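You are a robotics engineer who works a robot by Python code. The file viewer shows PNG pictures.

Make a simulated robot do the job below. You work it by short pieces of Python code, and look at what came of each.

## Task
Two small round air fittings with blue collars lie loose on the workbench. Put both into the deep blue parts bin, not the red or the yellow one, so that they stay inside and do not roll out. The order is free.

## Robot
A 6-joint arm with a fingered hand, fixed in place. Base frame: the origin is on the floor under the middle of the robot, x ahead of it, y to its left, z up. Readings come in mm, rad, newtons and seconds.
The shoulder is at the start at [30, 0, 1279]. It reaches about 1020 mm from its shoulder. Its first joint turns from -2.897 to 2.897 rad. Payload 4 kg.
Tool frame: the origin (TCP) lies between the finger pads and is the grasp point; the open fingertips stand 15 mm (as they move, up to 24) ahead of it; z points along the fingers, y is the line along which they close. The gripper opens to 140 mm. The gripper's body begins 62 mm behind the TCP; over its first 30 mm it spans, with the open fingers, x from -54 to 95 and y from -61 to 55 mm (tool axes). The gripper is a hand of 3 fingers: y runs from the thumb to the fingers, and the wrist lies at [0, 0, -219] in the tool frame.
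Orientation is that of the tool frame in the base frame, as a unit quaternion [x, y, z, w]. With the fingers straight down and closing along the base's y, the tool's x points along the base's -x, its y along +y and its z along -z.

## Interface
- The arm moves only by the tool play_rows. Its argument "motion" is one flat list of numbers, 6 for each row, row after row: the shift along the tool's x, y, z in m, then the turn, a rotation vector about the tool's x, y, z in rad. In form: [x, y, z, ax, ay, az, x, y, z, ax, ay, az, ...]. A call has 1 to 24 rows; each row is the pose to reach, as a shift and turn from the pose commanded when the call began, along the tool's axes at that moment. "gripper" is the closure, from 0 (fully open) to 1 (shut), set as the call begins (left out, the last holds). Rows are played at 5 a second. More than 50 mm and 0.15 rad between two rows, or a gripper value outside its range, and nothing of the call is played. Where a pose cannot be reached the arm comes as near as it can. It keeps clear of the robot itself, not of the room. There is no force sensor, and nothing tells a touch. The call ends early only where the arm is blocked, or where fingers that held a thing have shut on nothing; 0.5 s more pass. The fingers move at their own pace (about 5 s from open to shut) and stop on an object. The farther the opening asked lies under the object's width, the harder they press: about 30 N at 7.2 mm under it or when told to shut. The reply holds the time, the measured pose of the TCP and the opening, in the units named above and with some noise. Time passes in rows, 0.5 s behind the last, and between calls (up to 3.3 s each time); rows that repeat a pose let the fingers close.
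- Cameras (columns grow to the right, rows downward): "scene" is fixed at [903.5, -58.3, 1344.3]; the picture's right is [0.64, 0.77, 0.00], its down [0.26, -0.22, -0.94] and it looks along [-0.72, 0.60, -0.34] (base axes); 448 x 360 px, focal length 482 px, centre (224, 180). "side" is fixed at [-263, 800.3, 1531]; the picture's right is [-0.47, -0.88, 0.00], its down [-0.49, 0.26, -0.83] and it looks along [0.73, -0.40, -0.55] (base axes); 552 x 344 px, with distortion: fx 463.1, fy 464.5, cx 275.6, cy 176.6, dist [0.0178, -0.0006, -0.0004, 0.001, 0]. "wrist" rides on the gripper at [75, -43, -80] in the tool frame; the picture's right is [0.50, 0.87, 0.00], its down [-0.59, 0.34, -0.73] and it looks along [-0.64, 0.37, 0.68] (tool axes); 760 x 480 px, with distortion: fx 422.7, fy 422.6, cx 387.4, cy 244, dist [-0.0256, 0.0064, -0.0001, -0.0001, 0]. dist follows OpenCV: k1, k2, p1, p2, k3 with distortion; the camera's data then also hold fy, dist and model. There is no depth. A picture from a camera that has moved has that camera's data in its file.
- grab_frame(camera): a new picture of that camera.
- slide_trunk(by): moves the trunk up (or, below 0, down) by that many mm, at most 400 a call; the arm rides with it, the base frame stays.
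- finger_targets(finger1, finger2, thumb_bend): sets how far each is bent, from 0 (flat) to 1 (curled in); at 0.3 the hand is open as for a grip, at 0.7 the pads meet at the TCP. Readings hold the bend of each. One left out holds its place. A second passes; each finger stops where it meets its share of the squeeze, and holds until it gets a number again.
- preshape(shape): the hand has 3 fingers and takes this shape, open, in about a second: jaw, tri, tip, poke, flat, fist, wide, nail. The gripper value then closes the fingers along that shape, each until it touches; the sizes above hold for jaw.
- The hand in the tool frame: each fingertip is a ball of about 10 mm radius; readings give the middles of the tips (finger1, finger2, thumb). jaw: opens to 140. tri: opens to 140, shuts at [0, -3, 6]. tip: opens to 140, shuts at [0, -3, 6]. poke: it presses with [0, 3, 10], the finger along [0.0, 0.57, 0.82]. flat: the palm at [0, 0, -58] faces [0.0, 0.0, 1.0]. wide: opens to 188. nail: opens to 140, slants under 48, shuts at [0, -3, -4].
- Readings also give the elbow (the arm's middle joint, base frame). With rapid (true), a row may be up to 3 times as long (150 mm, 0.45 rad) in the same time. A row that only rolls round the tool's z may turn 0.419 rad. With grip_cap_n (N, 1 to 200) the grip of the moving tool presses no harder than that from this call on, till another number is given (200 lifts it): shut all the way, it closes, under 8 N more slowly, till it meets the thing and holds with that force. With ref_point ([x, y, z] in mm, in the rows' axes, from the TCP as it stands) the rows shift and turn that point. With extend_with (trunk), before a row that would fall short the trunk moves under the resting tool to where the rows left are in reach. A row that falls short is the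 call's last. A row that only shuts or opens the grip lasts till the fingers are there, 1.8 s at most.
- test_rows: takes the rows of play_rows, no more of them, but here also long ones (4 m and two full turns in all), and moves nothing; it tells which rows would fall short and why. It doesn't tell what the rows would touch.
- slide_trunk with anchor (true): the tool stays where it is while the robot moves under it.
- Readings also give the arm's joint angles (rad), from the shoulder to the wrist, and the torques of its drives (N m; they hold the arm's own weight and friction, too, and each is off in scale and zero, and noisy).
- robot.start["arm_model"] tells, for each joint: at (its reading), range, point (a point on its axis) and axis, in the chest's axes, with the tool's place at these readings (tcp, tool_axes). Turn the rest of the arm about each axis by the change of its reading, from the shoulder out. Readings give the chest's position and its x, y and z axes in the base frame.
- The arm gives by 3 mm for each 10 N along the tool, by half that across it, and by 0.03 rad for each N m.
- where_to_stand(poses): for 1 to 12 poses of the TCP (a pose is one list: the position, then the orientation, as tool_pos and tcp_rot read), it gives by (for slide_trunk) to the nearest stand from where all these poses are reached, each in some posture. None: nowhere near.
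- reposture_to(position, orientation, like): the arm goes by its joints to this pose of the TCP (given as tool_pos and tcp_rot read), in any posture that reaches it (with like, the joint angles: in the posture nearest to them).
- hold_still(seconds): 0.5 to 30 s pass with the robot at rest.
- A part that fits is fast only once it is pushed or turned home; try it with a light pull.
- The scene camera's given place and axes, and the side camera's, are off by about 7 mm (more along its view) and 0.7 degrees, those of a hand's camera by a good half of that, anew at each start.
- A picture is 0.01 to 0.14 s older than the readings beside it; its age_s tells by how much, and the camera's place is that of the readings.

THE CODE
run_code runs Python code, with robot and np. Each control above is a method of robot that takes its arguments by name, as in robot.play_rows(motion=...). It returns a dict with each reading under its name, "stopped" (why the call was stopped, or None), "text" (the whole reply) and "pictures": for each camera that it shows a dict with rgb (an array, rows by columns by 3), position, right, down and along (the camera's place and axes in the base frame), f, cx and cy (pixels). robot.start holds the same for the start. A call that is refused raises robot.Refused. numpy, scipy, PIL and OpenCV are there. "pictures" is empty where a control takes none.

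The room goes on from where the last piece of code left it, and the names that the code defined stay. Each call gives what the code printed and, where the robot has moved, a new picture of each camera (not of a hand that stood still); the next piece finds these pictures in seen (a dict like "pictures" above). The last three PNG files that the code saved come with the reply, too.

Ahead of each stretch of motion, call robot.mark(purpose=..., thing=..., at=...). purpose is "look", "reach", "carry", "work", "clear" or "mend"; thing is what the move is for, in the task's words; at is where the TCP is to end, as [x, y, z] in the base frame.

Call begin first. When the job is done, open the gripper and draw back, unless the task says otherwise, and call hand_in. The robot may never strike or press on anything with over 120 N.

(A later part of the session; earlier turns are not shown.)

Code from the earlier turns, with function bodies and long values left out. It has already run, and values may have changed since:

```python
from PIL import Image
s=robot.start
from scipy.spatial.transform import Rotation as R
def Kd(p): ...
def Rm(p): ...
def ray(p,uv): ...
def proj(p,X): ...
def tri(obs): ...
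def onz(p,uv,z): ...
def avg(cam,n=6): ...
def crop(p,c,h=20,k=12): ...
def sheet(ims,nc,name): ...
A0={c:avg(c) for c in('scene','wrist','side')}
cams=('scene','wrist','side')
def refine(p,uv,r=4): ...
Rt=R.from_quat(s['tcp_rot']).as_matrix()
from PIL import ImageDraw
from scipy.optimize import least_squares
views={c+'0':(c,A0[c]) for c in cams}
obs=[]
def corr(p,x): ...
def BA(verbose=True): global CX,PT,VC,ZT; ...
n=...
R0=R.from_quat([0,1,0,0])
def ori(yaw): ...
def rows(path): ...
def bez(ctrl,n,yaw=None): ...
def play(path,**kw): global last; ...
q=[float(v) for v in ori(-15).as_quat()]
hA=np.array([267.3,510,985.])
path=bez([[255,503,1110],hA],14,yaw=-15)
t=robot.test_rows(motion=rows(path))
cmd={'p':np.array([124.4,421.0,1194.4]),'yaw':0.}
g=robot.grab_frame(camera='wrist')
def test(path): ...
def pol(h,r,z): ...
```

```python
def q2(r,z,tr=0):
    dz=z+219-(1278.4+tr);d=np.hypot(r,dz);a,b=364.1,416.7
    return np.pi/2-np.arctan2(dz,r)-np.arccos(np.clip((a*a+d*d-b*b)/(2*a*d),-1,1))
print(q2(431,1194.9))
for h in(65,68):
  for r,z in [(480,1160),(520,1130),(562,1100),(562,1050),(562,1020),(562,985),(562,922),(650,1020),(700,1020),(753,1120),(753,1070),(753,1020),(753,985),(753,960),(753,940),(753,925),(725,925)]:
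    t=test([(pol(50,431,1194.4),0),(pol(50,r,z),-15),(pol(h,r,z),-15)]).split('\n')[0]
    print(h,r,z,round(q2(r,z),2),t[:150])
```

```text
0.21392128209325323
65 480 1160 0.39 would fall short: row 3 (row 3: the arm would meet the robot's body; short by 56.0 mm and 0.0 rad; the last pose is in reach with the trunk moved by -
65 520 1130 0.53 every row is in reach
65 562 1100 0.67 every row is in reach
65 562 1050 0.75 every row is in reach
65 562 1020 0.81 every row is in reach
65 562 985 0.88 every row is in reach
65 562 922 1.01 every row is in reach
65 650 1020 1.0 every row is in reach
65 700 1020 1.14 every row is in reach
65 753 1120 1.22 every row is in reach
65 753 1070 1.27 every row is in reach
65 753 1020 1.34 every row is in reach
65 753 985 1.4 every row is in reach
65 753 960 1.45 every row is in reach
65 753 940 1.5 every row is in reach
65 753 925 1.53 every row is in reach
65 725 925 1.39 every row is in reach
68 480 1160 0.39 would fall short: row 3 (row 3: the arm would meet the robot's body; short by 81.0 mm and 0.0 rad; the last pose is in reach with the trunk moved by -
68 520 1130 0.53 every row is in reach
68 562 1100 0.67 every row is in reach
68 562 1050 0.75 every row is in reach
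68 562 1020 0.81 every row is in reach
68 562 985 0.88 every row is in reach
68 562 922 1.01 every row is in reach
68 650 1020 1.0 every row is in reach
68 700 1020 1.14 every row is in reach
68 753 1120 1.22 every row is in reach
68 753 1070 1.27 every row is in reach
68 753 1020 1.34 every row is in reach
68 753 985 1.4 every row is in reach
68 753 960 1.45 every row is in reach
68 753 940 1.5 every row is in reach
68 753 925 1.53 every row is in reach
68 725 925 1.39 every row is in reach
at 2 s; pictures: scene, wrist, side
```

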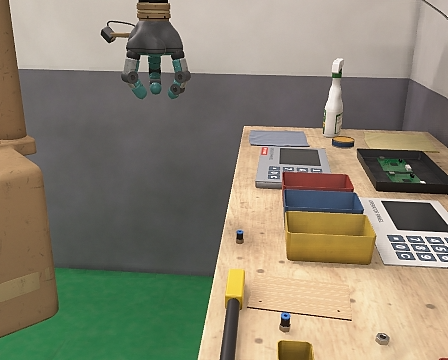

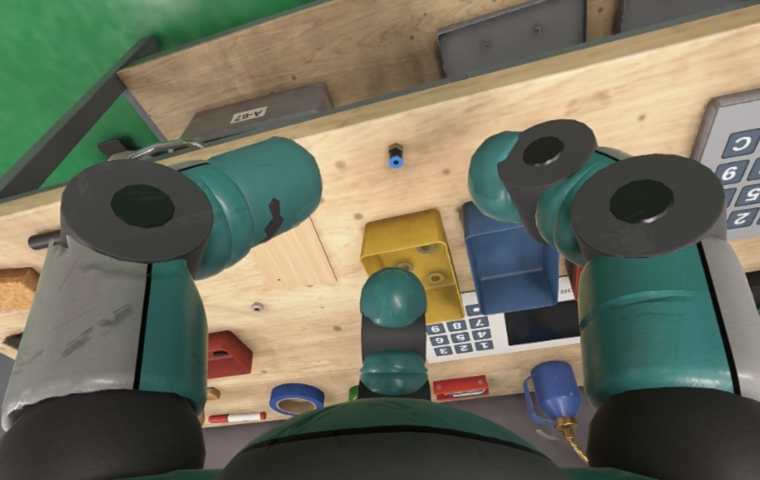

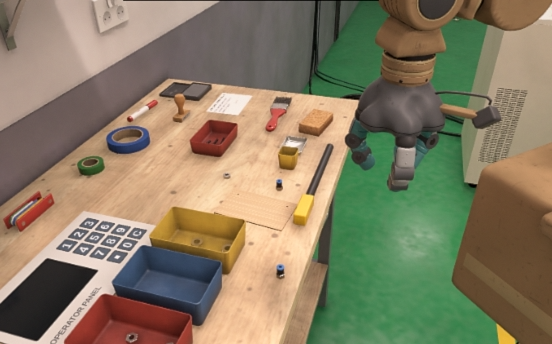

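```python
hB=np.array([511.3,381.9,985.])
for c1,c2 in [([300,355,1195],[500,372,1140]),([310,340,1196],[500,365,1160]),([330,320,1198],[505,365,1180])]:
    path=bez([c1,c2,hB],17,yaw=-15)
    t=test(path);print(t)
    if t.startswith('every'):
        robot.mark(purpose='reach',thing='first air fitting with blue collar',at=hB.tolist())
        play(path);break
```

```text
every row is in reach
fingertips at the last pose, as now bent (base frame): [[488.0, 405.0, 980.0], [544.0, 390.0, 980.0], [503.0, 350.0, 981.0]]
cmd {'p': array([511.3, 381.9, 985. ]), 'yaw': np.float64(-15.0)} stopped None
clock: 5.8
tool_pos: [512.0, 381.5, 986.3]
tcp_rot: [0.131, 0.991, -0.001, -0.003]
width: 39.7
shape: jaw
bend: [0.59, 0.59, 0.58]
fingertips: [[25.7, 15.3, 5.2], [-25.9, 14.8, 4.9], [-0.4, -30.1, 4.4]]
joint angles: [-0.668, 1.014, 0.0, 2.484, 0.003, 1.576, -0.637]
joint torques: [0.74, -22.89, -1.01, -7.31, 0.09, 0.04, 0.14]
elbow: [270.9, 192.7, 1470.7]
joints allow a turn about the tool's z of: [3.491, -2.269]
trunk travel left (down, up): [-278.0, 312.0]
chest position: [0.4, 1.3, 1278.2]
chest axes: [[1.0, 0.0, -0.0002], [0.0, 1.0, -0.0003], [0.0002, 0.0003, 1.0]]
at 6 s; pictures: scene, wrist, side
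```

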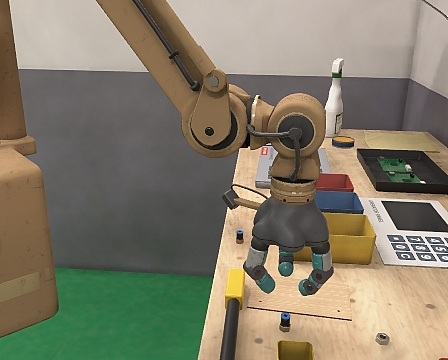

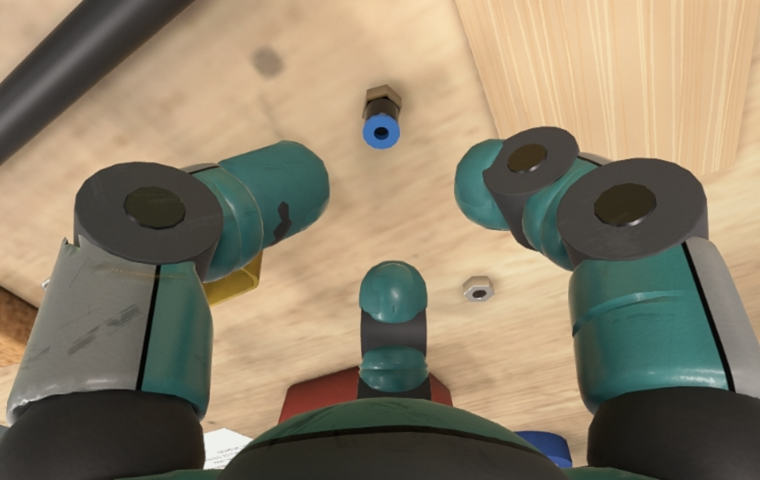

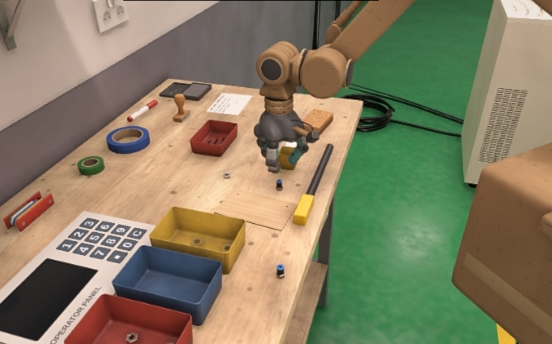

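```python
A1={c:avg(c) for c in cams};r1=last
print({k:v for k,v in A1['wrist'].items() if k!='rgb'})
print({k:v for k,v in r1['pictures']['wrist'].items() if k!='rgb'} if r1['pictures'] else None)
def tipsW(r):return R.from_quat(r['tcp_rot']).apply(np.array(r['fingertips']))+r['tool_pos']
T1=tipsW(r1)
def drawtips(p,T,im,x0,y0,k):
    d=ImageDraw.Draw(im)
    for t in T:
        v=t-p['position'];D=np.linalg.norm(v);v/=D;a=np.cross(v,[0,0,1]);a/=np.linalg.norm(a);b=np.cross(v,a)
        rr=10*D/np.sqrt(D*D-100)
        c=proj(p,[t+rr*(a*np.cos(u)+b*np.sin(u)) for u in np.linspace(0,2*np.pi,40)])
        d.line([tuple(x) for x in (c-[x0,y0]+.5)*k],fill='yellow')
w=corr(A1['wrist'],CX['wrist']);sc=corr(A1['scene'],CX['scene'])
im=crop(w,(390,210),160,3);drawtips(w,T1,im,230,50,3);im.save('a.png')
im=crop(sc,(288,275),60,8);drawtips(sc,T1,im,228,215,8);im.save('b.png')
crop(w,(382,118),40,10).save('c.png')
print(proj(w,PT['B']),proj(w,PT['k5']),proj(w,PT['h2']))
```

```text
{'position': array([ 430.2,  359.7, 1066.8]), 'right': array([-2.572e-01,  9.663e-01,  7.000e-04]), 'down': array([0.659 , 0.1749, 0.7315]), 'along': array([ 0.7068,  0.1886, -0.6818]), 'f': 422.7, 'cx': 387.4, 'cy': 244.0, 'fy': 422.6, 'dist': array([-0.0256,  0.0064, -0.0001, -0.0001,  0.    ]), 'model': 'radial', 'age_s': 0.094}
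None
[[389.61736212 123.88560343]] [[273.65671347  51.65486128]] [[563.78086405 186.93825653]]
at 6 s; pictures: a.png, b.png, c.png
```

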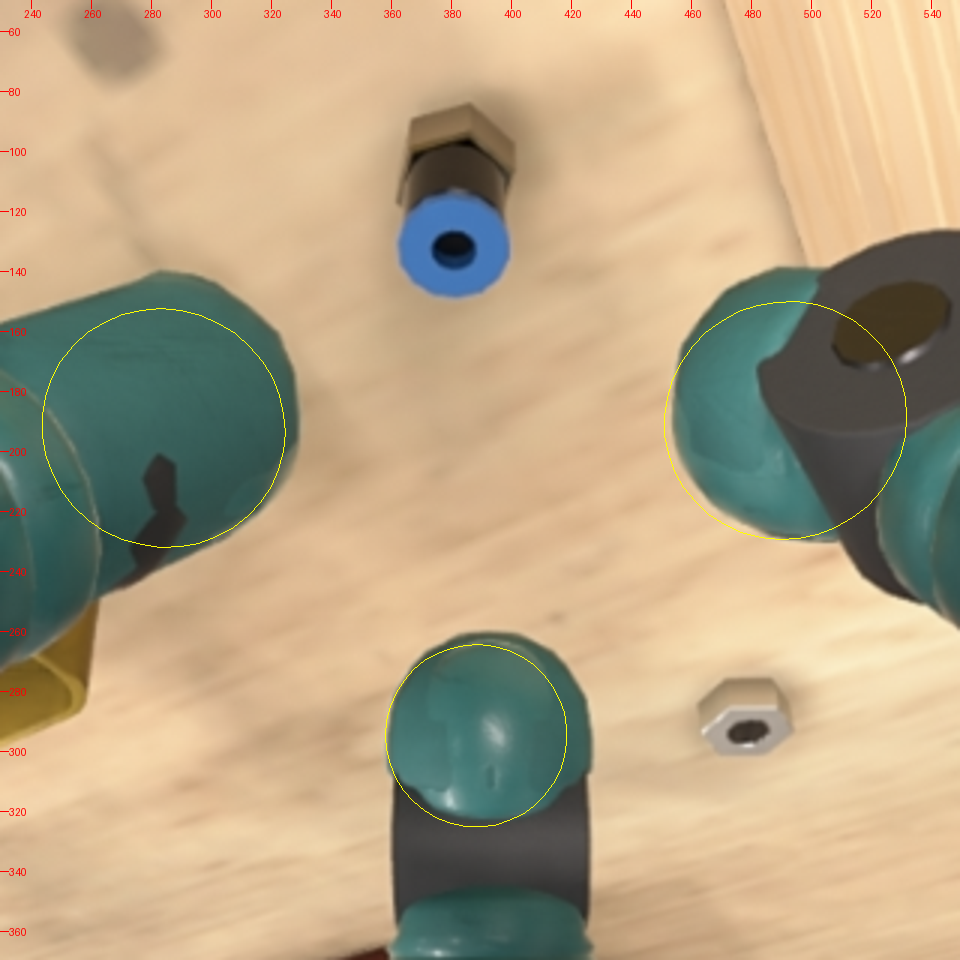

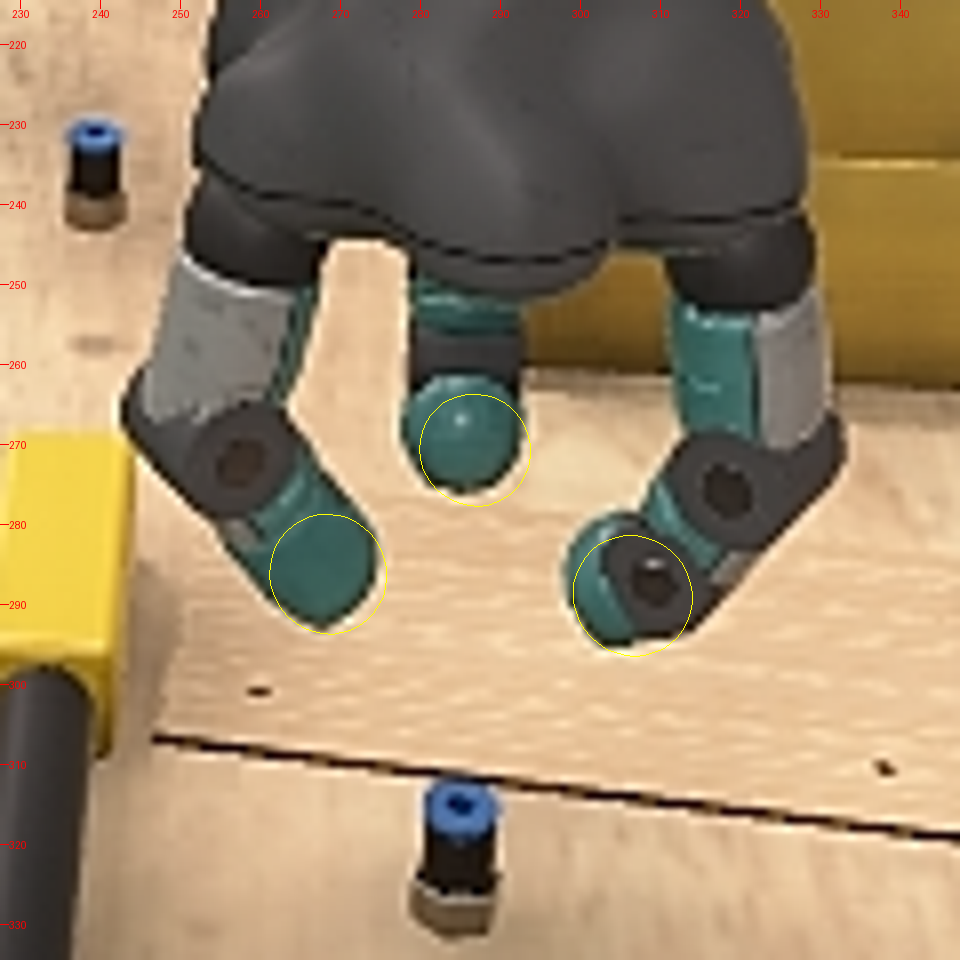

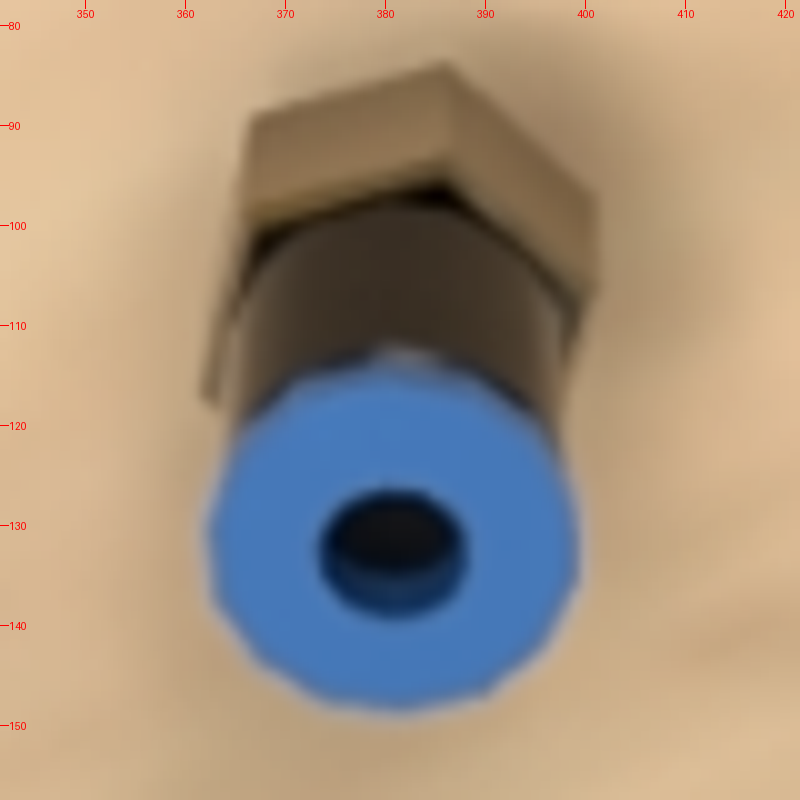

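```python
views['wrist1']=('wrist',A1['wrist'])
obs+=[('wrist1','B',(380.8,132.8),.4),('wrist1','k5',refine(A1['wrist'],(267,61),24),1.0)]
obs+=[('wrist1','nut',(478.5,293.3),.5)]+[(c+'0','nut',refine(A0[c],uv,2.5),.6) for c,uv in zip(cams,[(382,337),(257,308),(226.5,174.5)])]
for t,uv in zip(T1,[(498,184.5),(392.5,292),(285,184)]):obs.append(('wrist1',t,uv,3.))
for t,uv in zip(T1,[(285.3,268.5),(305,287),(267,285)]):obs.append(('scene0',t,uv,.7))
so=BA()
print('tips',T1.round(1),T1.mean(0))
w=VC['wrist1'];print('collar dia',np.linalg.norm(onz(w,(362.2,132),PT['B'][2])-onz(w,(399.6,132),PT['B'][2])))
print('base',proj(w,[*PT['B'][:2],ZT]))
# knuckles, from the scene camera and the wrist camera
Rt=R.from_quat(r1['tcp_rot'])
def onplane(p,uv,n,d):
    o,v=ray(p,uv);o=Rt.inv().apply(o-r1['tool_pos']);v=Rt.inv().apply(v);n=np.array(n);return o+v*(d-o@n)/(v@n)
print('thumb knuckle',onplane(w,(155,207),[1,0,0],12),onplane(VC['scene0'],(257.3,272),[1,0,0],-12),'outer',onplane(w,(75,205),[1,0,0],12))
n=[.5,-.866,0]
for uv in[(625,204),(706,200),(527,158),(540,127),(578,148)]:
    x=onplane(w,uv,n,12);print('f1',x@[.866,.5,0],x[2])
sheet([crop(A0['wrist'],(510,255),70,6),crop(A0['side'],(167,280),70,6)],2,'a.png');crop(A0['scene'],(323,200),50,10).save('b.png')
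```

```text
Traceback (most recent call last):
  File "code11", line 4, in <module>
    obs+=[('wrist1','nut',(478.5,293.3),.5)]+[(c+'0','nut',refine(A0[c],uv,2.5),.6) for c,uv in zip(cams,[(382,337),(257,308),(226.5,174.5)])]
                                                           ~~~~~~^^^^^^^^^^^^^^
  File "code3", line 9, in refine
    w=g[y0-h:y0+h+1,x0-h:x0+h+1];yy,xx=np.mgrid[y0-h:y0+h+1,x0-h:x0+h+1]
      ~^^^^^^^^^^^^^^^^^^^^^^^^^
TypeError: slice indices must be integers or None or have an __index__ method
at 6 s; pictures: none, as the robot has not moved
```

```python
obs+=[('wrist1','nut',(478.5,293.3),.5)]+[(c+'0','nut',refine(A0[c],uv,2),.6) for c,uv in zip(cams,[(382,337),(257,308),(226.5,174.5)])]
for t,uv in zip(T1,[(498,184.5),(392.5,292),(285,184)]):obs.append(('wrist1',t,uv,3.))
for t,uv in zip(T1,[(285.3,268.5),(305,287),(267,285)]):obs.append(('scene0',t,uv,.7))
so=BA()
print('tips',T1.round(1),T1.mean(0))
w=VC['wrist1'];print('collar dia',np.linalg.norm(onz(w,(362.2,132),PT['B'][2])-onz(w,(399.6,132),PT['B'][2])))
print('base',proj(w,[*PT['B'][:2],ZT]))
Rt=R.from_quat(r1['tcp_rot'])
def onplane(p,uv,n,d):
    o,v=ray(p,uv);o=Rt.inv().apply(o-r1['tool_pos']);v=Rt.inv().apply(v);n=np.array(n);return o+v*(d-o@n)/(v@n)
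print('thumb knuckle',onplane(w,(155,207),[1,0,0],12),onplane(VC['scene0'],(257.3,272),[1,0,0],-12),'outer',onplane(w,(75,205),[1,0,0],12))
n=[.5,-.866,0]
for uv in[(625,204),(706,200),(527,158),(540,127),(578,148)]:
    x=onplane(w,uv,n,12);print('f1',x@[.866,.5,0],x[2])
sheet([crop(A0['wrist'],(510,255),70,6),crop(A0['side'],(167,280),70,6)],2,'a.png');crop(A0['scene'],(323,200),50,10).save('b.png')
```

```text
cost 17.974680683641765 n 157 table 902.1629480533359 0.8220504780487786
scene [-2.0434e+00  1.4784e+00 -7.4158e+00  4.0000e-04  2.0000e-04  1.2100e-02]
wrist [-4.9220e-01  3.2790e-01  2.1864e+00 -1.8000e-03  7.9000e-03 -2.4000e-03]
side [ 4.1089e+00  9.3769e+00  4.4456e+00 -2.4000e-03  1.0200e-02 -1.1000e-03]
A [271.2 508.3 926.1] [0.7 0.8 0.7]
B [517.4 379.  926.2] [0.6 0.5 0.7]
b1 [228.6 675.7 962.9] [2.3 2.6 2.8]
b2 [297.2 609.5 958.5] [2.8 2.4 3.2]
b3 [407.5 717.4 961.6] [3.1 2.8 3. ]
b4 [336.7 784.6 962.8] [2.7 2.8 2.8]
h1 [447.3 396.8 905.2] [0.7 0.6 0.8]
h2 [541.1 473.4 905.1] [0.8 0.8 0.9]
nut [622.4 466.7 909.7] [1.  0.9 1. ]
tips [[491.1 402.9 981.2]
 [540.8 389.1 981.2]
 [504.5 352.3 982. ]] [512.16309906 381.44224653 981.46562575]
collar dia 14.080196254735096
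base [[381.59206343 101.06621297]]
thumb knuckle [ 12.         -52.49592833 -26.92619971] [-12.         -53.15869504 -26.6712438 ] outer [ 12.         -62.23339099 -31.75466624]
f1 51.72383702486465 -26.211131845372464
f1 61.651784042855766 -30.862605380020355
f1 39.81615344752281 -5.068813113858624
f1 44.589338269829796 3.06191935616404
f1 49.349866465773445 -8.381600871917442
at 6 s; pictures: a.png, b.png
```

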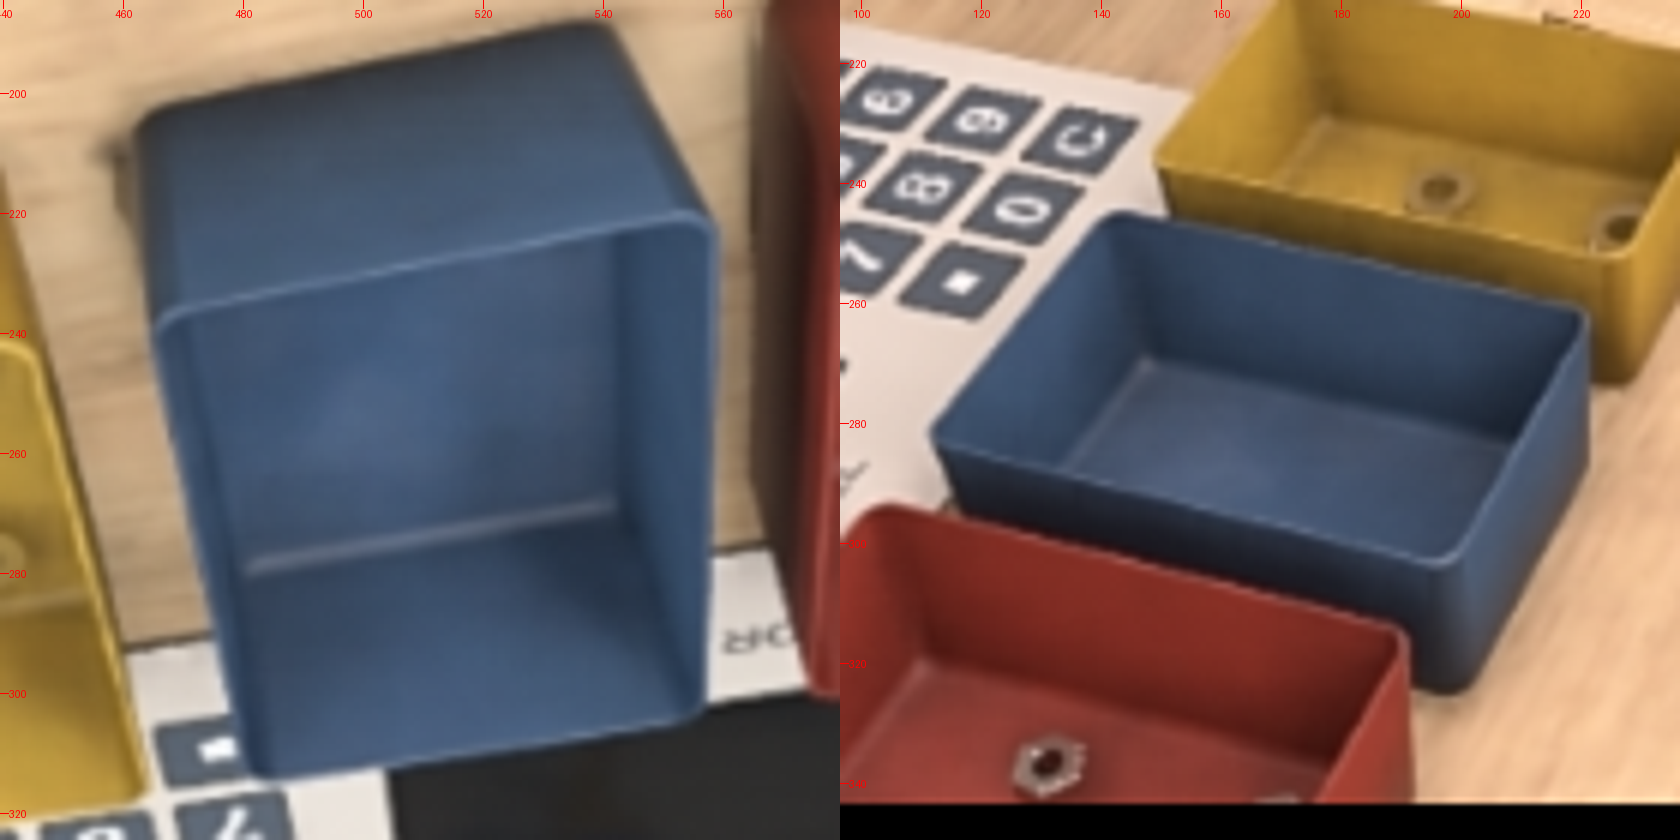

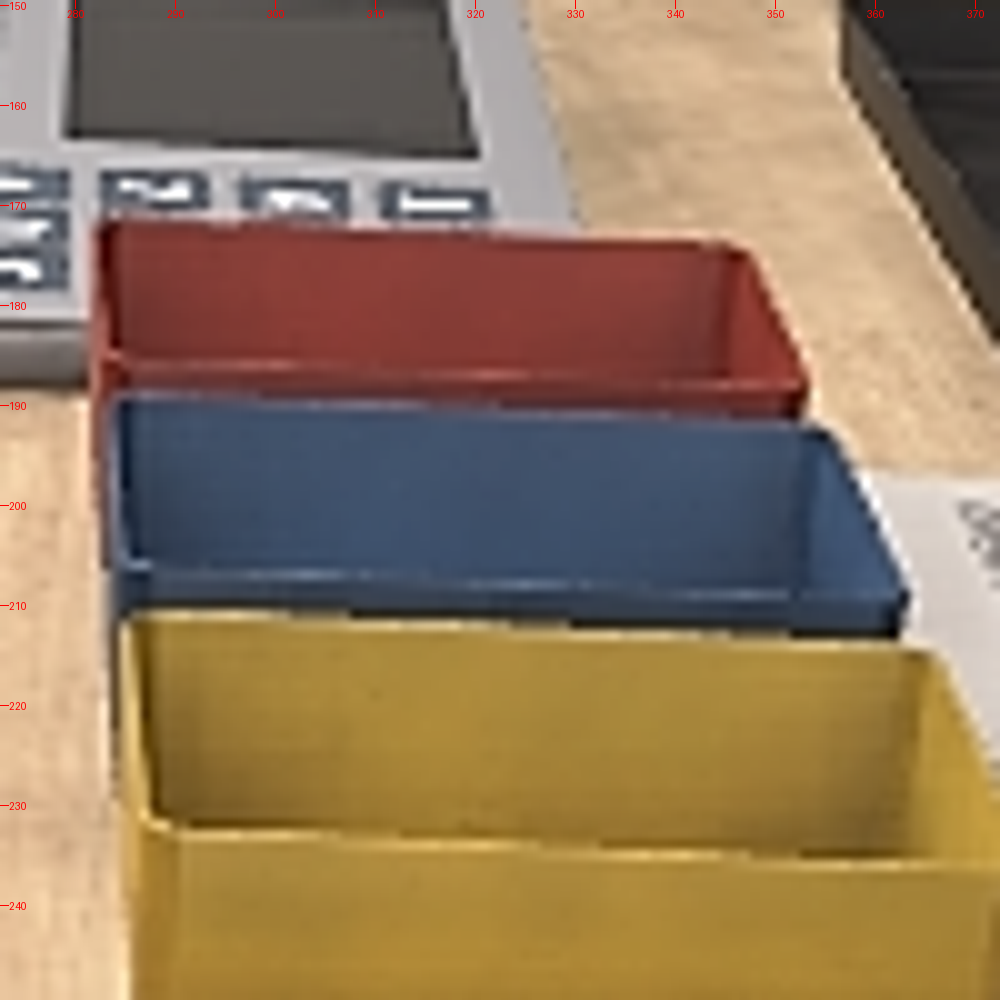

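```python
def go(path,**kw):
    t=test(path)
    if not t.startswith('every'):print('NOT PLAYED',t);return None
    return play(path,**kw)
gB=np.array([516.5,379.5,922.2])
robot.mark(purpose='reach',thing='first air fitting with blue collar',at=gB.tolist())
r2=go(bez([[516.5,379.5,965],gB],7),gripper=0.77)
```

```text
cmd {'p': array([516.5, 379.5, 922.2]), 'yaw': np.float64(-15.0)} stopped None
clock: 7.5
tool_pos: [516.7, 378.4, 922.6]
tcp_rot: [0.131, 0.991, -0.001, -0.003]
width: 31.5
shape: jaw
bend: [0.61, 0.61, 0.61]
fingertips: [[22.5, 13.1, 5.6], [-22.4, 13.0, 6.0], [-0.1, -25.9, 6.1]]
joint angles: [-0.66, 1.162, 0.0, 2.566, 0.003, 1.574, -0.648]
joint torques: [1.24, -23.34, -0.96, -7.1, 0.03, 0.09, 0.11]
elbow: [295.8, 203.7, 1426.2]
joints allow a turn about the tool's z of: [3.665, -2.269]
trunk travel left (down, up): [-278.0, 312.0]
chest position: [0.5, 1.3, 1278.2]
chest axes: [[1.0, 0.0, -0.0002], [0.0, 1.0, -0.0002], [0.0002, 0.0002, 1.0]]
at 8 s; pictures: scene, wrist, side
```

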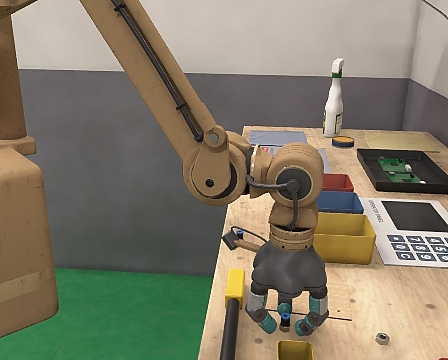

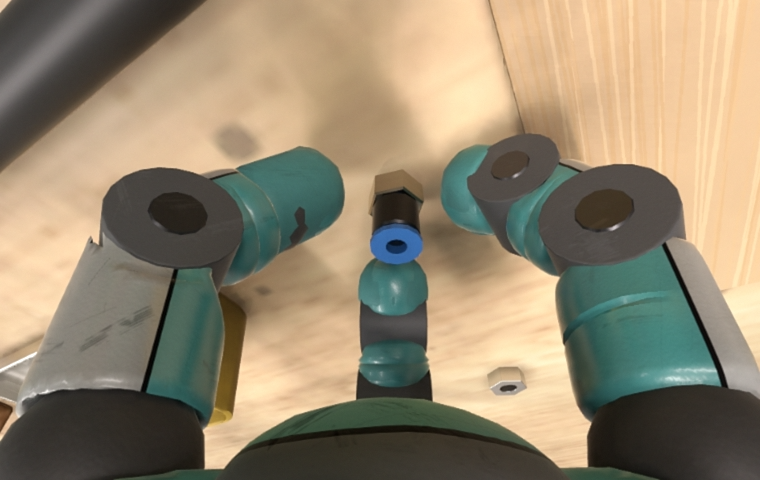

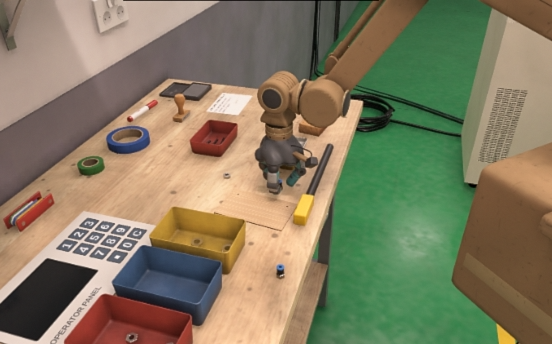

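```python
W2=seen['wrist'];print(onz(corr(W2,CX['wrist']),(396.5,245.5),926.2),tipsW(r2).mean(0))
r3=play([(cmd['p'].copy(),cmd['yaw'])],gripper=1.0,grip_cap_n=10)
```

```text
[515.48604698 378.23733532 926.2       ] [516.68066741 378.457315   916.69993342]
cmd {'p': array([516.5, 379.5, 922.2]), 'yaw': np.float64(-15.0)} stopped None
clock: 9.2
tool_pos: [516.8, 378.5, 923.0]
tcp_rot: [0.131, 0.991, -0.001, -0.003]
width: 11.5
shape: jaw
bend: [0.62, 0.62, 0.67]
fingertips: [[13.0, 6.8, 8.4], [-13.6, 7.4, 8.9], [0.0, -12.7, 4.8]]
joint angles: [-0.66, 1.161, 0.0, 2.564, 0.003, 1.574, -0.648]
joint torques: [0.8, -23.69, -0.46, -6.68, 0.01, 0.16, 0.16]
elbow: [291.9, 204.3, 1423.2]
joints allow a turn about the tool's z of: [3.665, -2.269]
trunk travel left (down, up): [-278.0, 312.0]
chest position: [0.5, 1.3, 1278.2]
chest axes: [[1.0, 0.0, -0.0002], [0.0, 1.0, -0.0002], [0.0002, 0.0002, 1.0]]
at 9 s; pictures: scene, wrist, side
```

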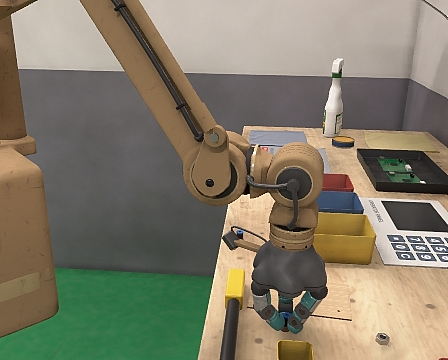

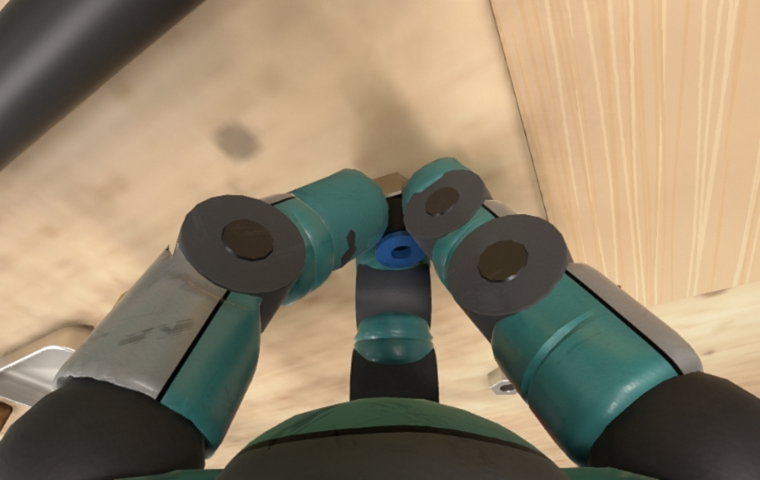

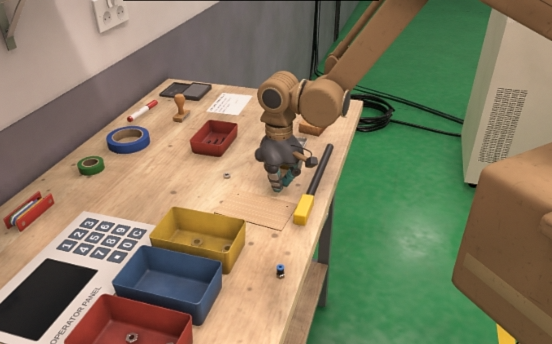

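```python
def cw(x,y):return (440+x/6-.5,185+y/6-.5)
def cs(x,y):return (97+(x-840)/6-.5,210+y/6-.5)
def cc(x,y):return (273+x/10-.5,150+y/10-.5)
# edges: 0 near short, 1 far short, 2 yellow side, 3 red side
E=[('wrist0',cw(250,302),0),('wrist0',cw(650,222),0),('wrist0',cw(300,775),1),('wrist0',cw(660,721),1),('wrist0',cw(168,380),2),('wrist0',cw(230,720),2),('wrist0',cw(716,280),3),('wrist0',cw(706,670),3),
('side0',cs(1478,520),0),('side0',cs(1570,350),0),('side0',cs(950,410),1),('side0',cs(1090,232),1),('side0',cs(1160,218),2),('side0',cs(1550,303),2),('side0',cs(980,455),3),('side0',cs(1400,558),3),
('scene0',cc(170,396),3),('scene0',cc(780,424),3),('scene0',cc(180,568),2),('scene0',cc(860,601),2),('scene0',cc(865,495),1),('scene0',cc(116,480),0)]
def fitbin(E):
    def f(x):
        cx,cy,th,L,W,z=x;u=np.array([np.cos(th),np.sin(th)]);v=np.array([-u[1],u[0]]);r=[]
        for vn,uv,e in E:
            d=onz(VC[vn],uv,z)[:2]-[cx,cy]
            r.append([d@u+L/2,d@u-L/2,d@v+W/2,d@v-W/2][e]/(2 if vn=='scene0' else 1))
        return r
    so=least_squares(f,[317,697,.78,155,100,962]);print(so.x.round(2),np.degrees(so.x[2]),so.fun.round(1));return so.x
BIN=fitbin(E)
w=corr(seen['wrist'],CX['wrist']);Rt=R.from_quat(r3['tcp_rot'])
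def onplane(p,uv,n,d,r):
    Rt=R.from_quat(r['tcp_rot']);o,v=ray(p,uv);o=Rt.inv().apply(o-r['tool_pos']);v=Rt.inv().apply(v);n=np.array(n);return o+v*(d-o@n)/(v@n)
print('thumb knuckle',onplane(w,(247,239),[1,0,0],12,r3))
for uv in[(504,261),(442,201)]:
    x=onplane(w,uv,[.5,-.866,0],12,r3);print('f1',x@[.866,.5,0],x[2])
w2=corr(W2,CX['wrist'])
print('at 31mm: thumb knuckle',onplane(w2,(177,213),[1,0,0],12,r2))
for uv in[(604,210),(510,165)]:
    x=onplane(w2,uv,[.5,-.866,0],12,r2);print('f1',x@[.866,.5,0],x[2])
crop(avg('scene'),(288,295),60,8).save('b.png');crop(seen['wrist'],(395,220),80,6).save('a.png')
```

```text
[3.1695e+02 6.9785e+02 7.9000e-01 1.5577e+02 9.8090e+01 9.6138e+02] 45.091773576590896 [ 1.2 -0.4 -0.1 -0.3  1.  -0.8 -0.   0.1 -0.9  0.3 -0.6  0.7 -0.2 -0.
 -0.   0.2  0.  -0.4  0.3 -0.1  0.6 -0.3]
thumb knuckle [ 12.         -37.57049549 -27.52654728]
f1 28.839317714024833 -29.118685358613824
f1 18.686478576783678 -7.057504503850026
at 31mm: thumb knuckle [ 12.         -49.50770655 -27.27186246]
f1 47.15245295466353 -25.787247939403414
f1 34.87286732223196 -4.8592281399645145
at 9 s; pictures: b.png, a.png
```

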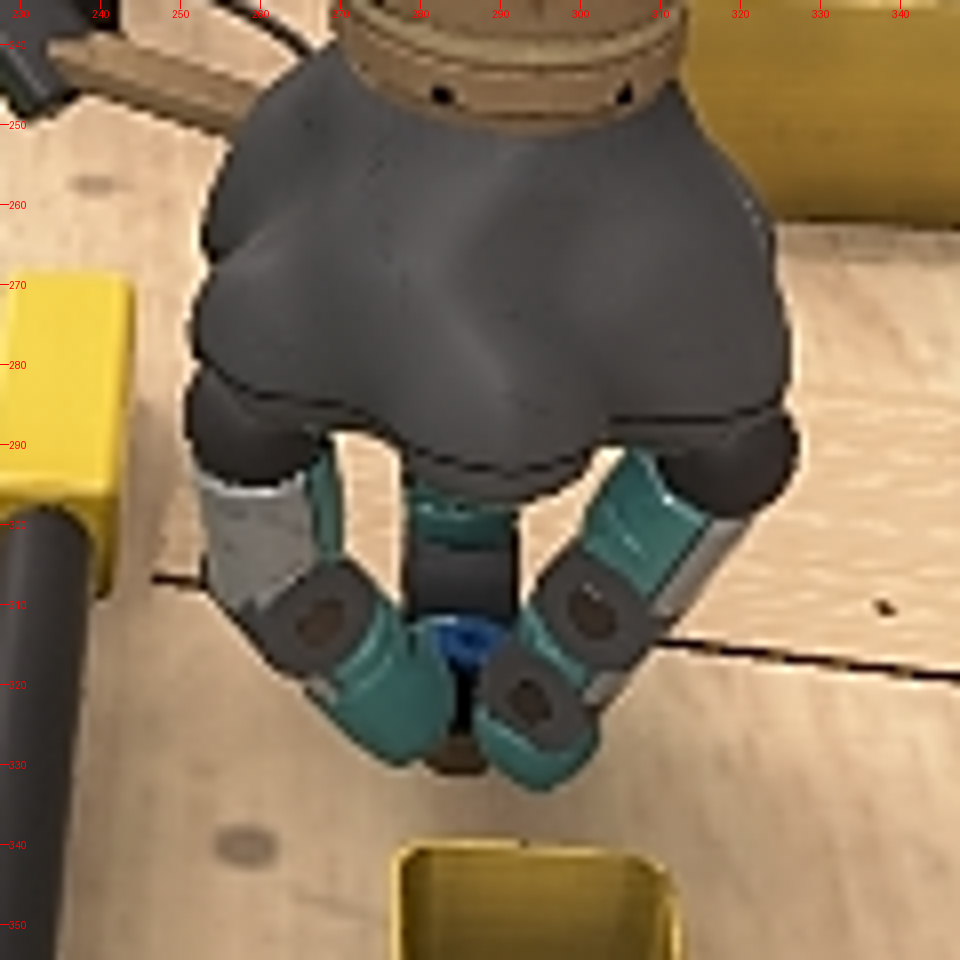

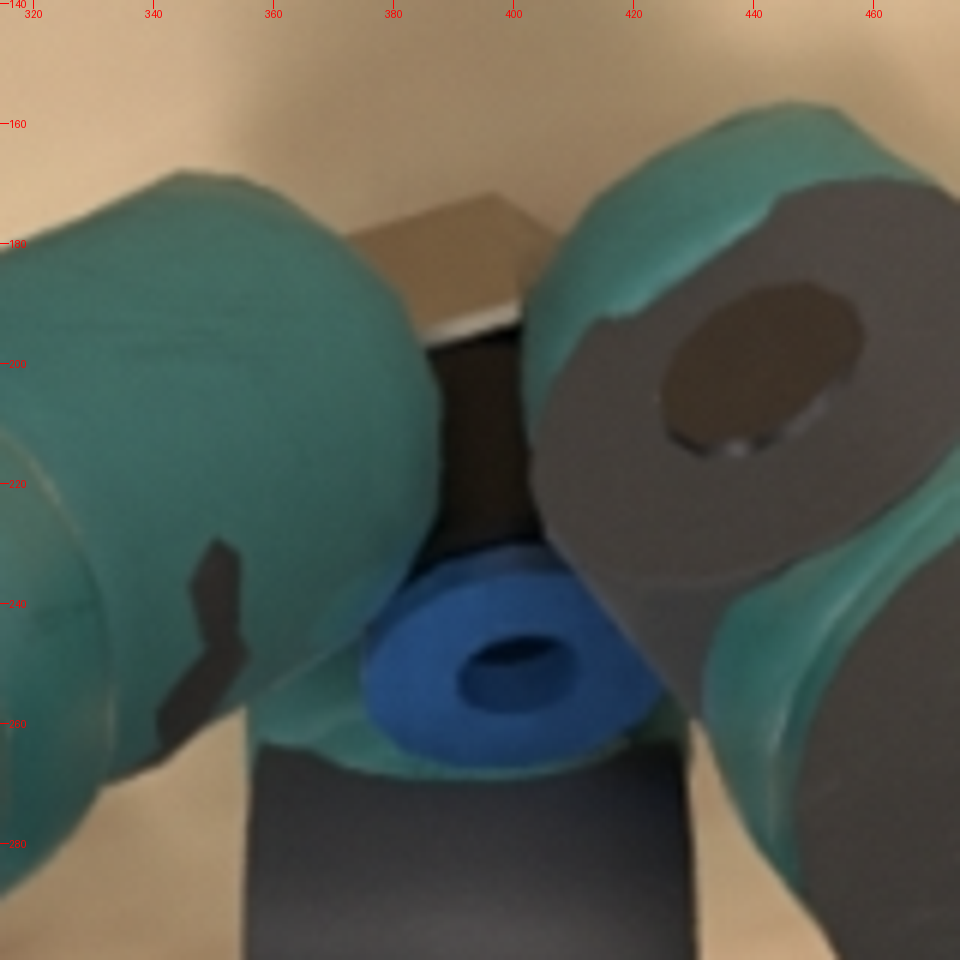

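```python
U=np.array([np.cos(BIN[2]),np.sin(BIN[2]),0]);V=np.array([-U[1],U[0],0]);C=np.array([BIN[0],BIN[1],0])
d1=C+12*U-6.3*V+[0,0,943];h1=d1+[0,0,52]
path=bez([cmd['p']+[0,0,90],cmd['p']+[0,0,150],h1+[10,-18,85],h1],20)
print(np.array([p for p,_ in path]).round(0))
t=test(path+[(d1,-15)]);print(t)
if t.startswith('every'):
    robot.mark(purpose='carry',thing='first air fitting, to the blue parts bin',at=d1.tolist())
    r4=go(path)
```

```text
[[ 516.  380.  926.]
 [ 516.  380.  935.]
 [ 516.  380.  951.]
 [ 515.  383.  970.]
 [ 510.  391.  993.]
 [ 500.  407. 1013.]
 [ 487.  430. 1029.]
 [ 472.  457. 1040.]
 [ 455.  486. 1047.]
 [ 438.  516. 1051.]
 [ 420.  546. 1052.]
 [ 403.  575. 1052.]
 [ 387.  604. 1049.]
 [ 371.  630. 1044.]
 [ 358.  653. 1037.]
 [ 347.  673. 1028.]
 [ 338.  688. 1018.]
 [ 333.  697. 1007.]
 [ 330.  701.  998.]
 [ 330.  702.  995.]]
every row is in reach
fingertips at the last pose, as now bent (base frame): [[320.0, 711.0, 936.0], [345.0, 704.0, 936.0], [327.0, 688.0, 939.0]]
cmd {'p': array([329.8837109 , 701.90095288, 995.        ]), 'yaw': np.float64(-15.0)} stopped None
clock: 13.8
tool_pos: [331.4, 701.6, 996.4]
tcp_rot: [0.132, 0.991, 0.001, 0.0]
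width: 9.5
shape: jaw
bend: [0.62, 0.62, 0.67]
fingertips: [[13.2, 7.1, 7.2], [-11.7, 7.1, 6.7], [0.0, -12.7, 4.8]]
joint angles: [-1.166, 1.365, 0.0, 1.995, 0.0, 1.567, -0.141]
joint torques: [1.07, -29.09, -1.0, -10.47, 0.12, 0.08, 0.13]
elbow: [170.3, 326.4, 1352.3]
joints allow a turn about the tool's z of: [3.142, -2.793]
trunk travel left (down, up): [-278.0, 312.0]
chest position: [0.4, 1.5, 1278.2]
chest axes: [[1.0, 0.0, -0.0002], [0.0, 1.0, -0.0004], [0.0002, 0.0004, 1.0]]
at 14 s; pictures: scene, wrist, side
```

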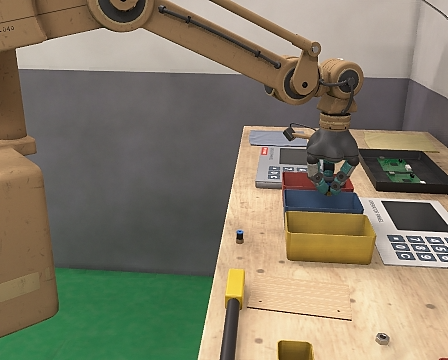

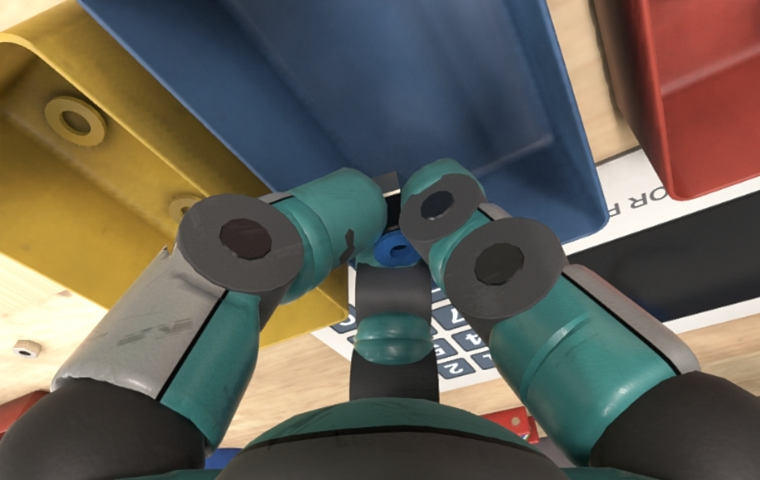

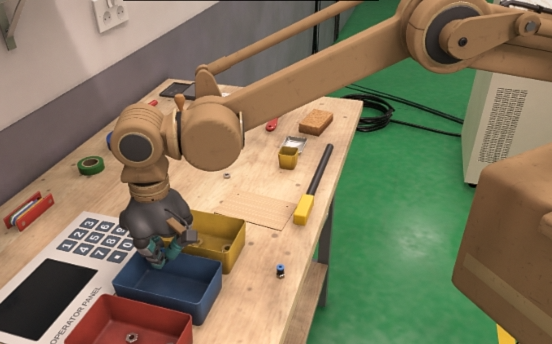

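```python
def showbin(p,name):
    w=corr(p,CX['wrist']);im=Image.fromarray(w['rgb']).resize((1520,960),Image.BICUBIC);d=ImageDraw.Draw(im)
    cs_=[C+a*BIN[3]/2*U+b*BIN[4]/2*V+[0,0,BIN[5]] for a,b in[(-1,-1),(1,-1),(1,1),(-1,1),(-1,-1)]]
    for a,b in zip(cs_,cs_[1:]):
        for x,y in (proj(w,np.linspace(a,b,40))+.5)*2:d.ellipse([x-2,y-2,x+2,y+2],fill='red')
    im.save(name);return w
w=showbin(seen['wrist'],'a.png')
for uv in[(84,2),(175,98),(268,187),(545,3),(578,110),(603,195),(575,241)]:
    x=onz(w,uv,BIN[5])-C;print(uv,round(x@U,1),round(x@V,1))
x=np.array(r4['tool_pos'])-C;print('tcp',x@U,x@V)
print(w['position']-R.from_quat(r4['tcp_rot']).apply([72.5,-43.6,-80.7]), seen['wrist']['position']-R.from_quat(r4['tcp_rot']).apply([72.5,-43.6,-80.7]))
```

```text
(84, 2) -68.2 -47.5
(175, 98) -39.3 -49.0
(268, 187) -0.5 -48.5
(545, 3) -9.9 50.0
(578, 110) 23.9 50.4
(603, 195) 62.2 50.6
(575, 241) 81.4 36.6
tcp 12.857313158597874 -7.586358974368778
[331.69844019 703.16090092 994.12294369] [329.80603078 703.16270077 995.36746993]
at 14 s; pictures: a.png
```

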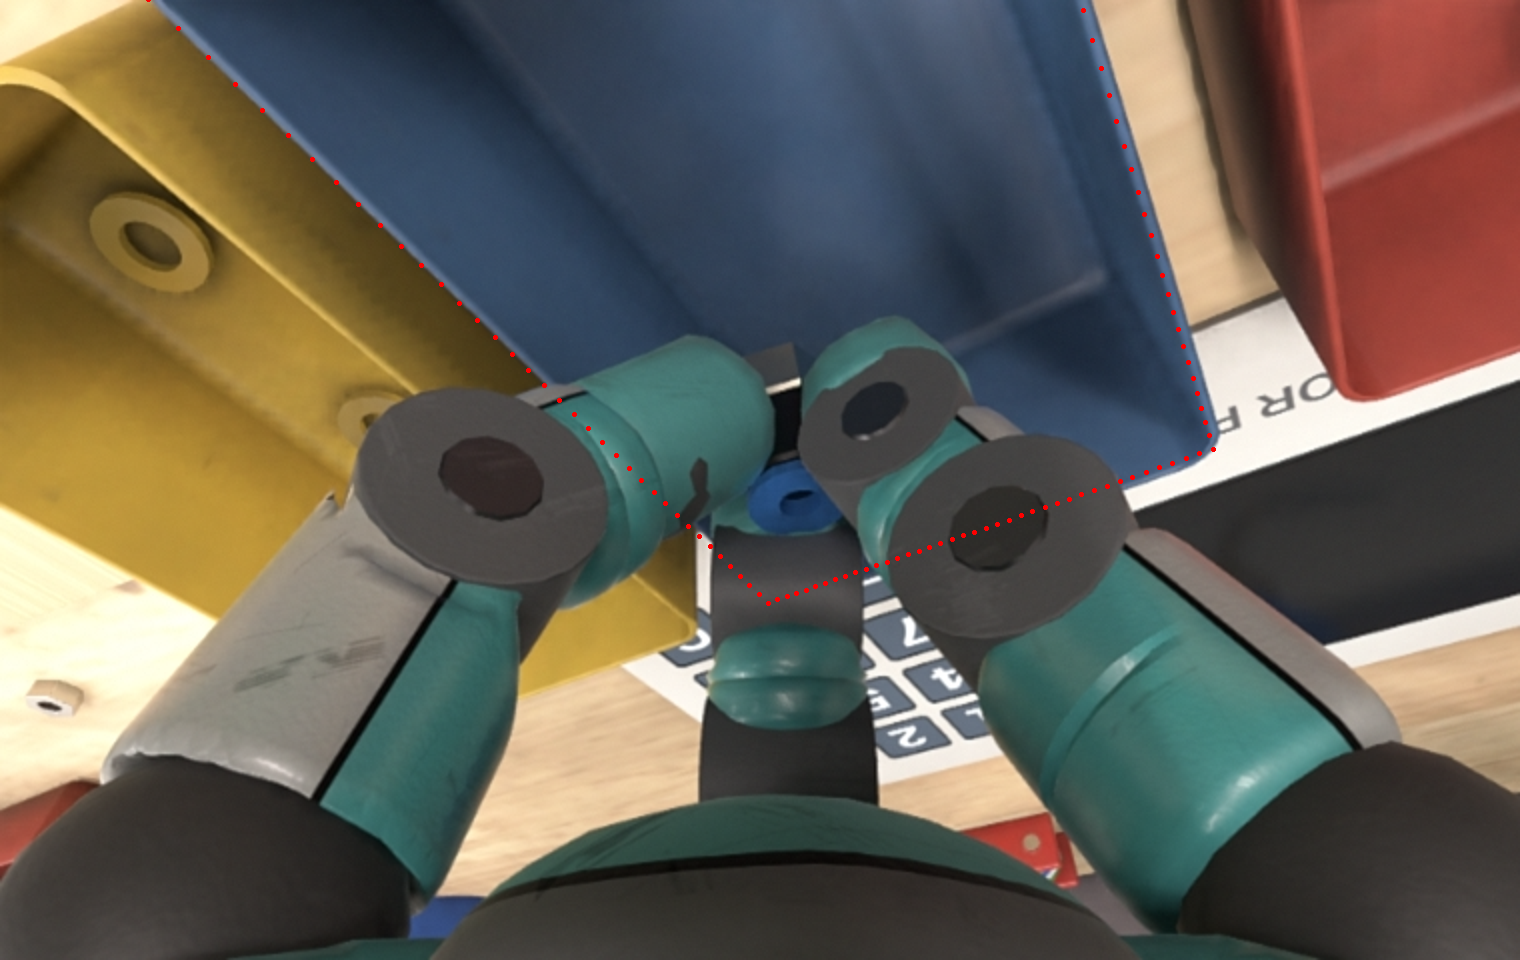

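```python
d1=C+12*U-5*V+[0,0,941]
robot.mark(purpose='carry',thing='first air fitting, into the blue parts bin',at=d1.tolist())
r5=go(bez([d1+[0,0,30],d1],6))
```

```text
NOT PLAYED would fall short: row 6 (row 6: joint 2 at its end (1 is at the shoulder); short by 5.0 mm and 0.0 rad; the last pose is in reach with the trunk moved by -50.0 mm; with extend_with the robot looks for a place from which the rows are in reach)
fingertips at the last pose, as now bent (base frame): [[319.0, 712.0, 935.0], [343.0, 705.0, 935.0], [326.0, 689.0, 937.0]]
at 14 s; pictures: scene, wrist, side
```

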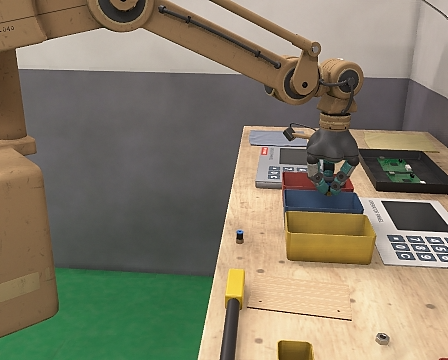

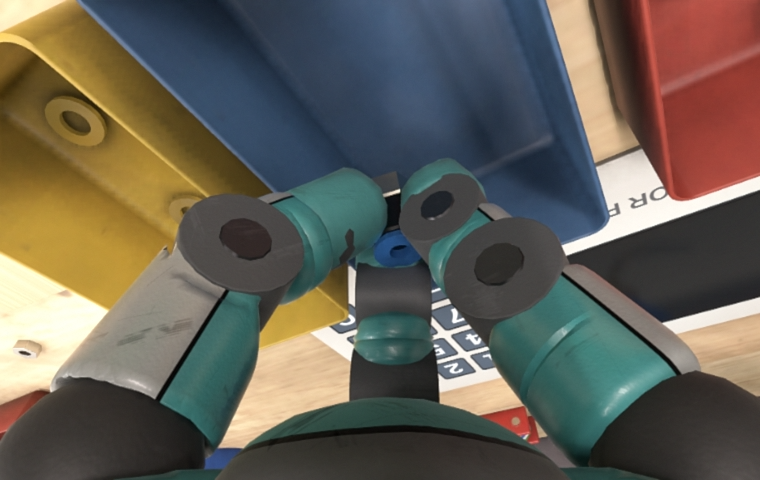

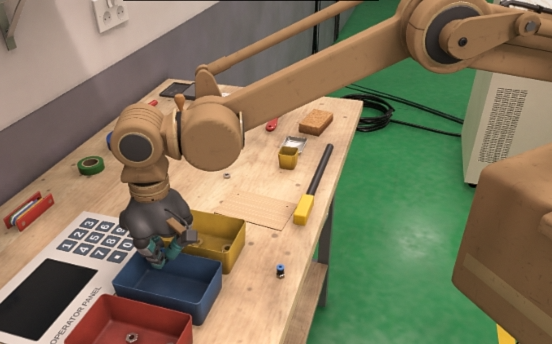

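```python
d1=C+6*U-5*V+[0,0,941]
robot.mark(purpose='carry',thing='first air fitting, into the blue parts bin',at=d1.tolist())
r5=go(bez([d1+[0,0,35],d1],6))
if r5:x=np.array(r5['tool_pos'])-C;print('tcp',x@U,x@V)
```

```text
cmd {'p': array([324.72716128, 698.56928722, 941.        ]), 'yaw': np.float64(-15.0)} stopped None
clock: 15.3
tool_pos: [325.7, 698.3, 942.7]
tcp_rot: [0.132, 0.991, 0.001, 0.0]
width: 9.5
shape: jaw
bend: [0.62, 0.62, 0.67]
fingertips: [[13.2, 7.1, 7.2], [-11.7, 7.1, 6.7], [0.0, -12.7, 4.8]]
joint angles: [-1.171, 1.454, 0.0, 2.066, 0.0, 1.567, -0.136]
joint torques: [0.31, -28.09, -0.84, -10.19, 0.08, 0.03, 0.22]
elbow: [170.5, 333.2, 1322.1]
joints allow a turn about the tool's z of: [3.142, -2.793]
trunk travel left (down, up): [-278.0, 312.0]
chest position: [0.5, 1.5, 1278.2]
chest axes: [[1.0, 0.0, -0.0002], [0.0, 1.0, -0.0004], [0.0002, 0.0004, 1.0]]
tcp 6.4960785521821665 -5.87911139942848
at 15 s; pictures: scene, wrist, side
```

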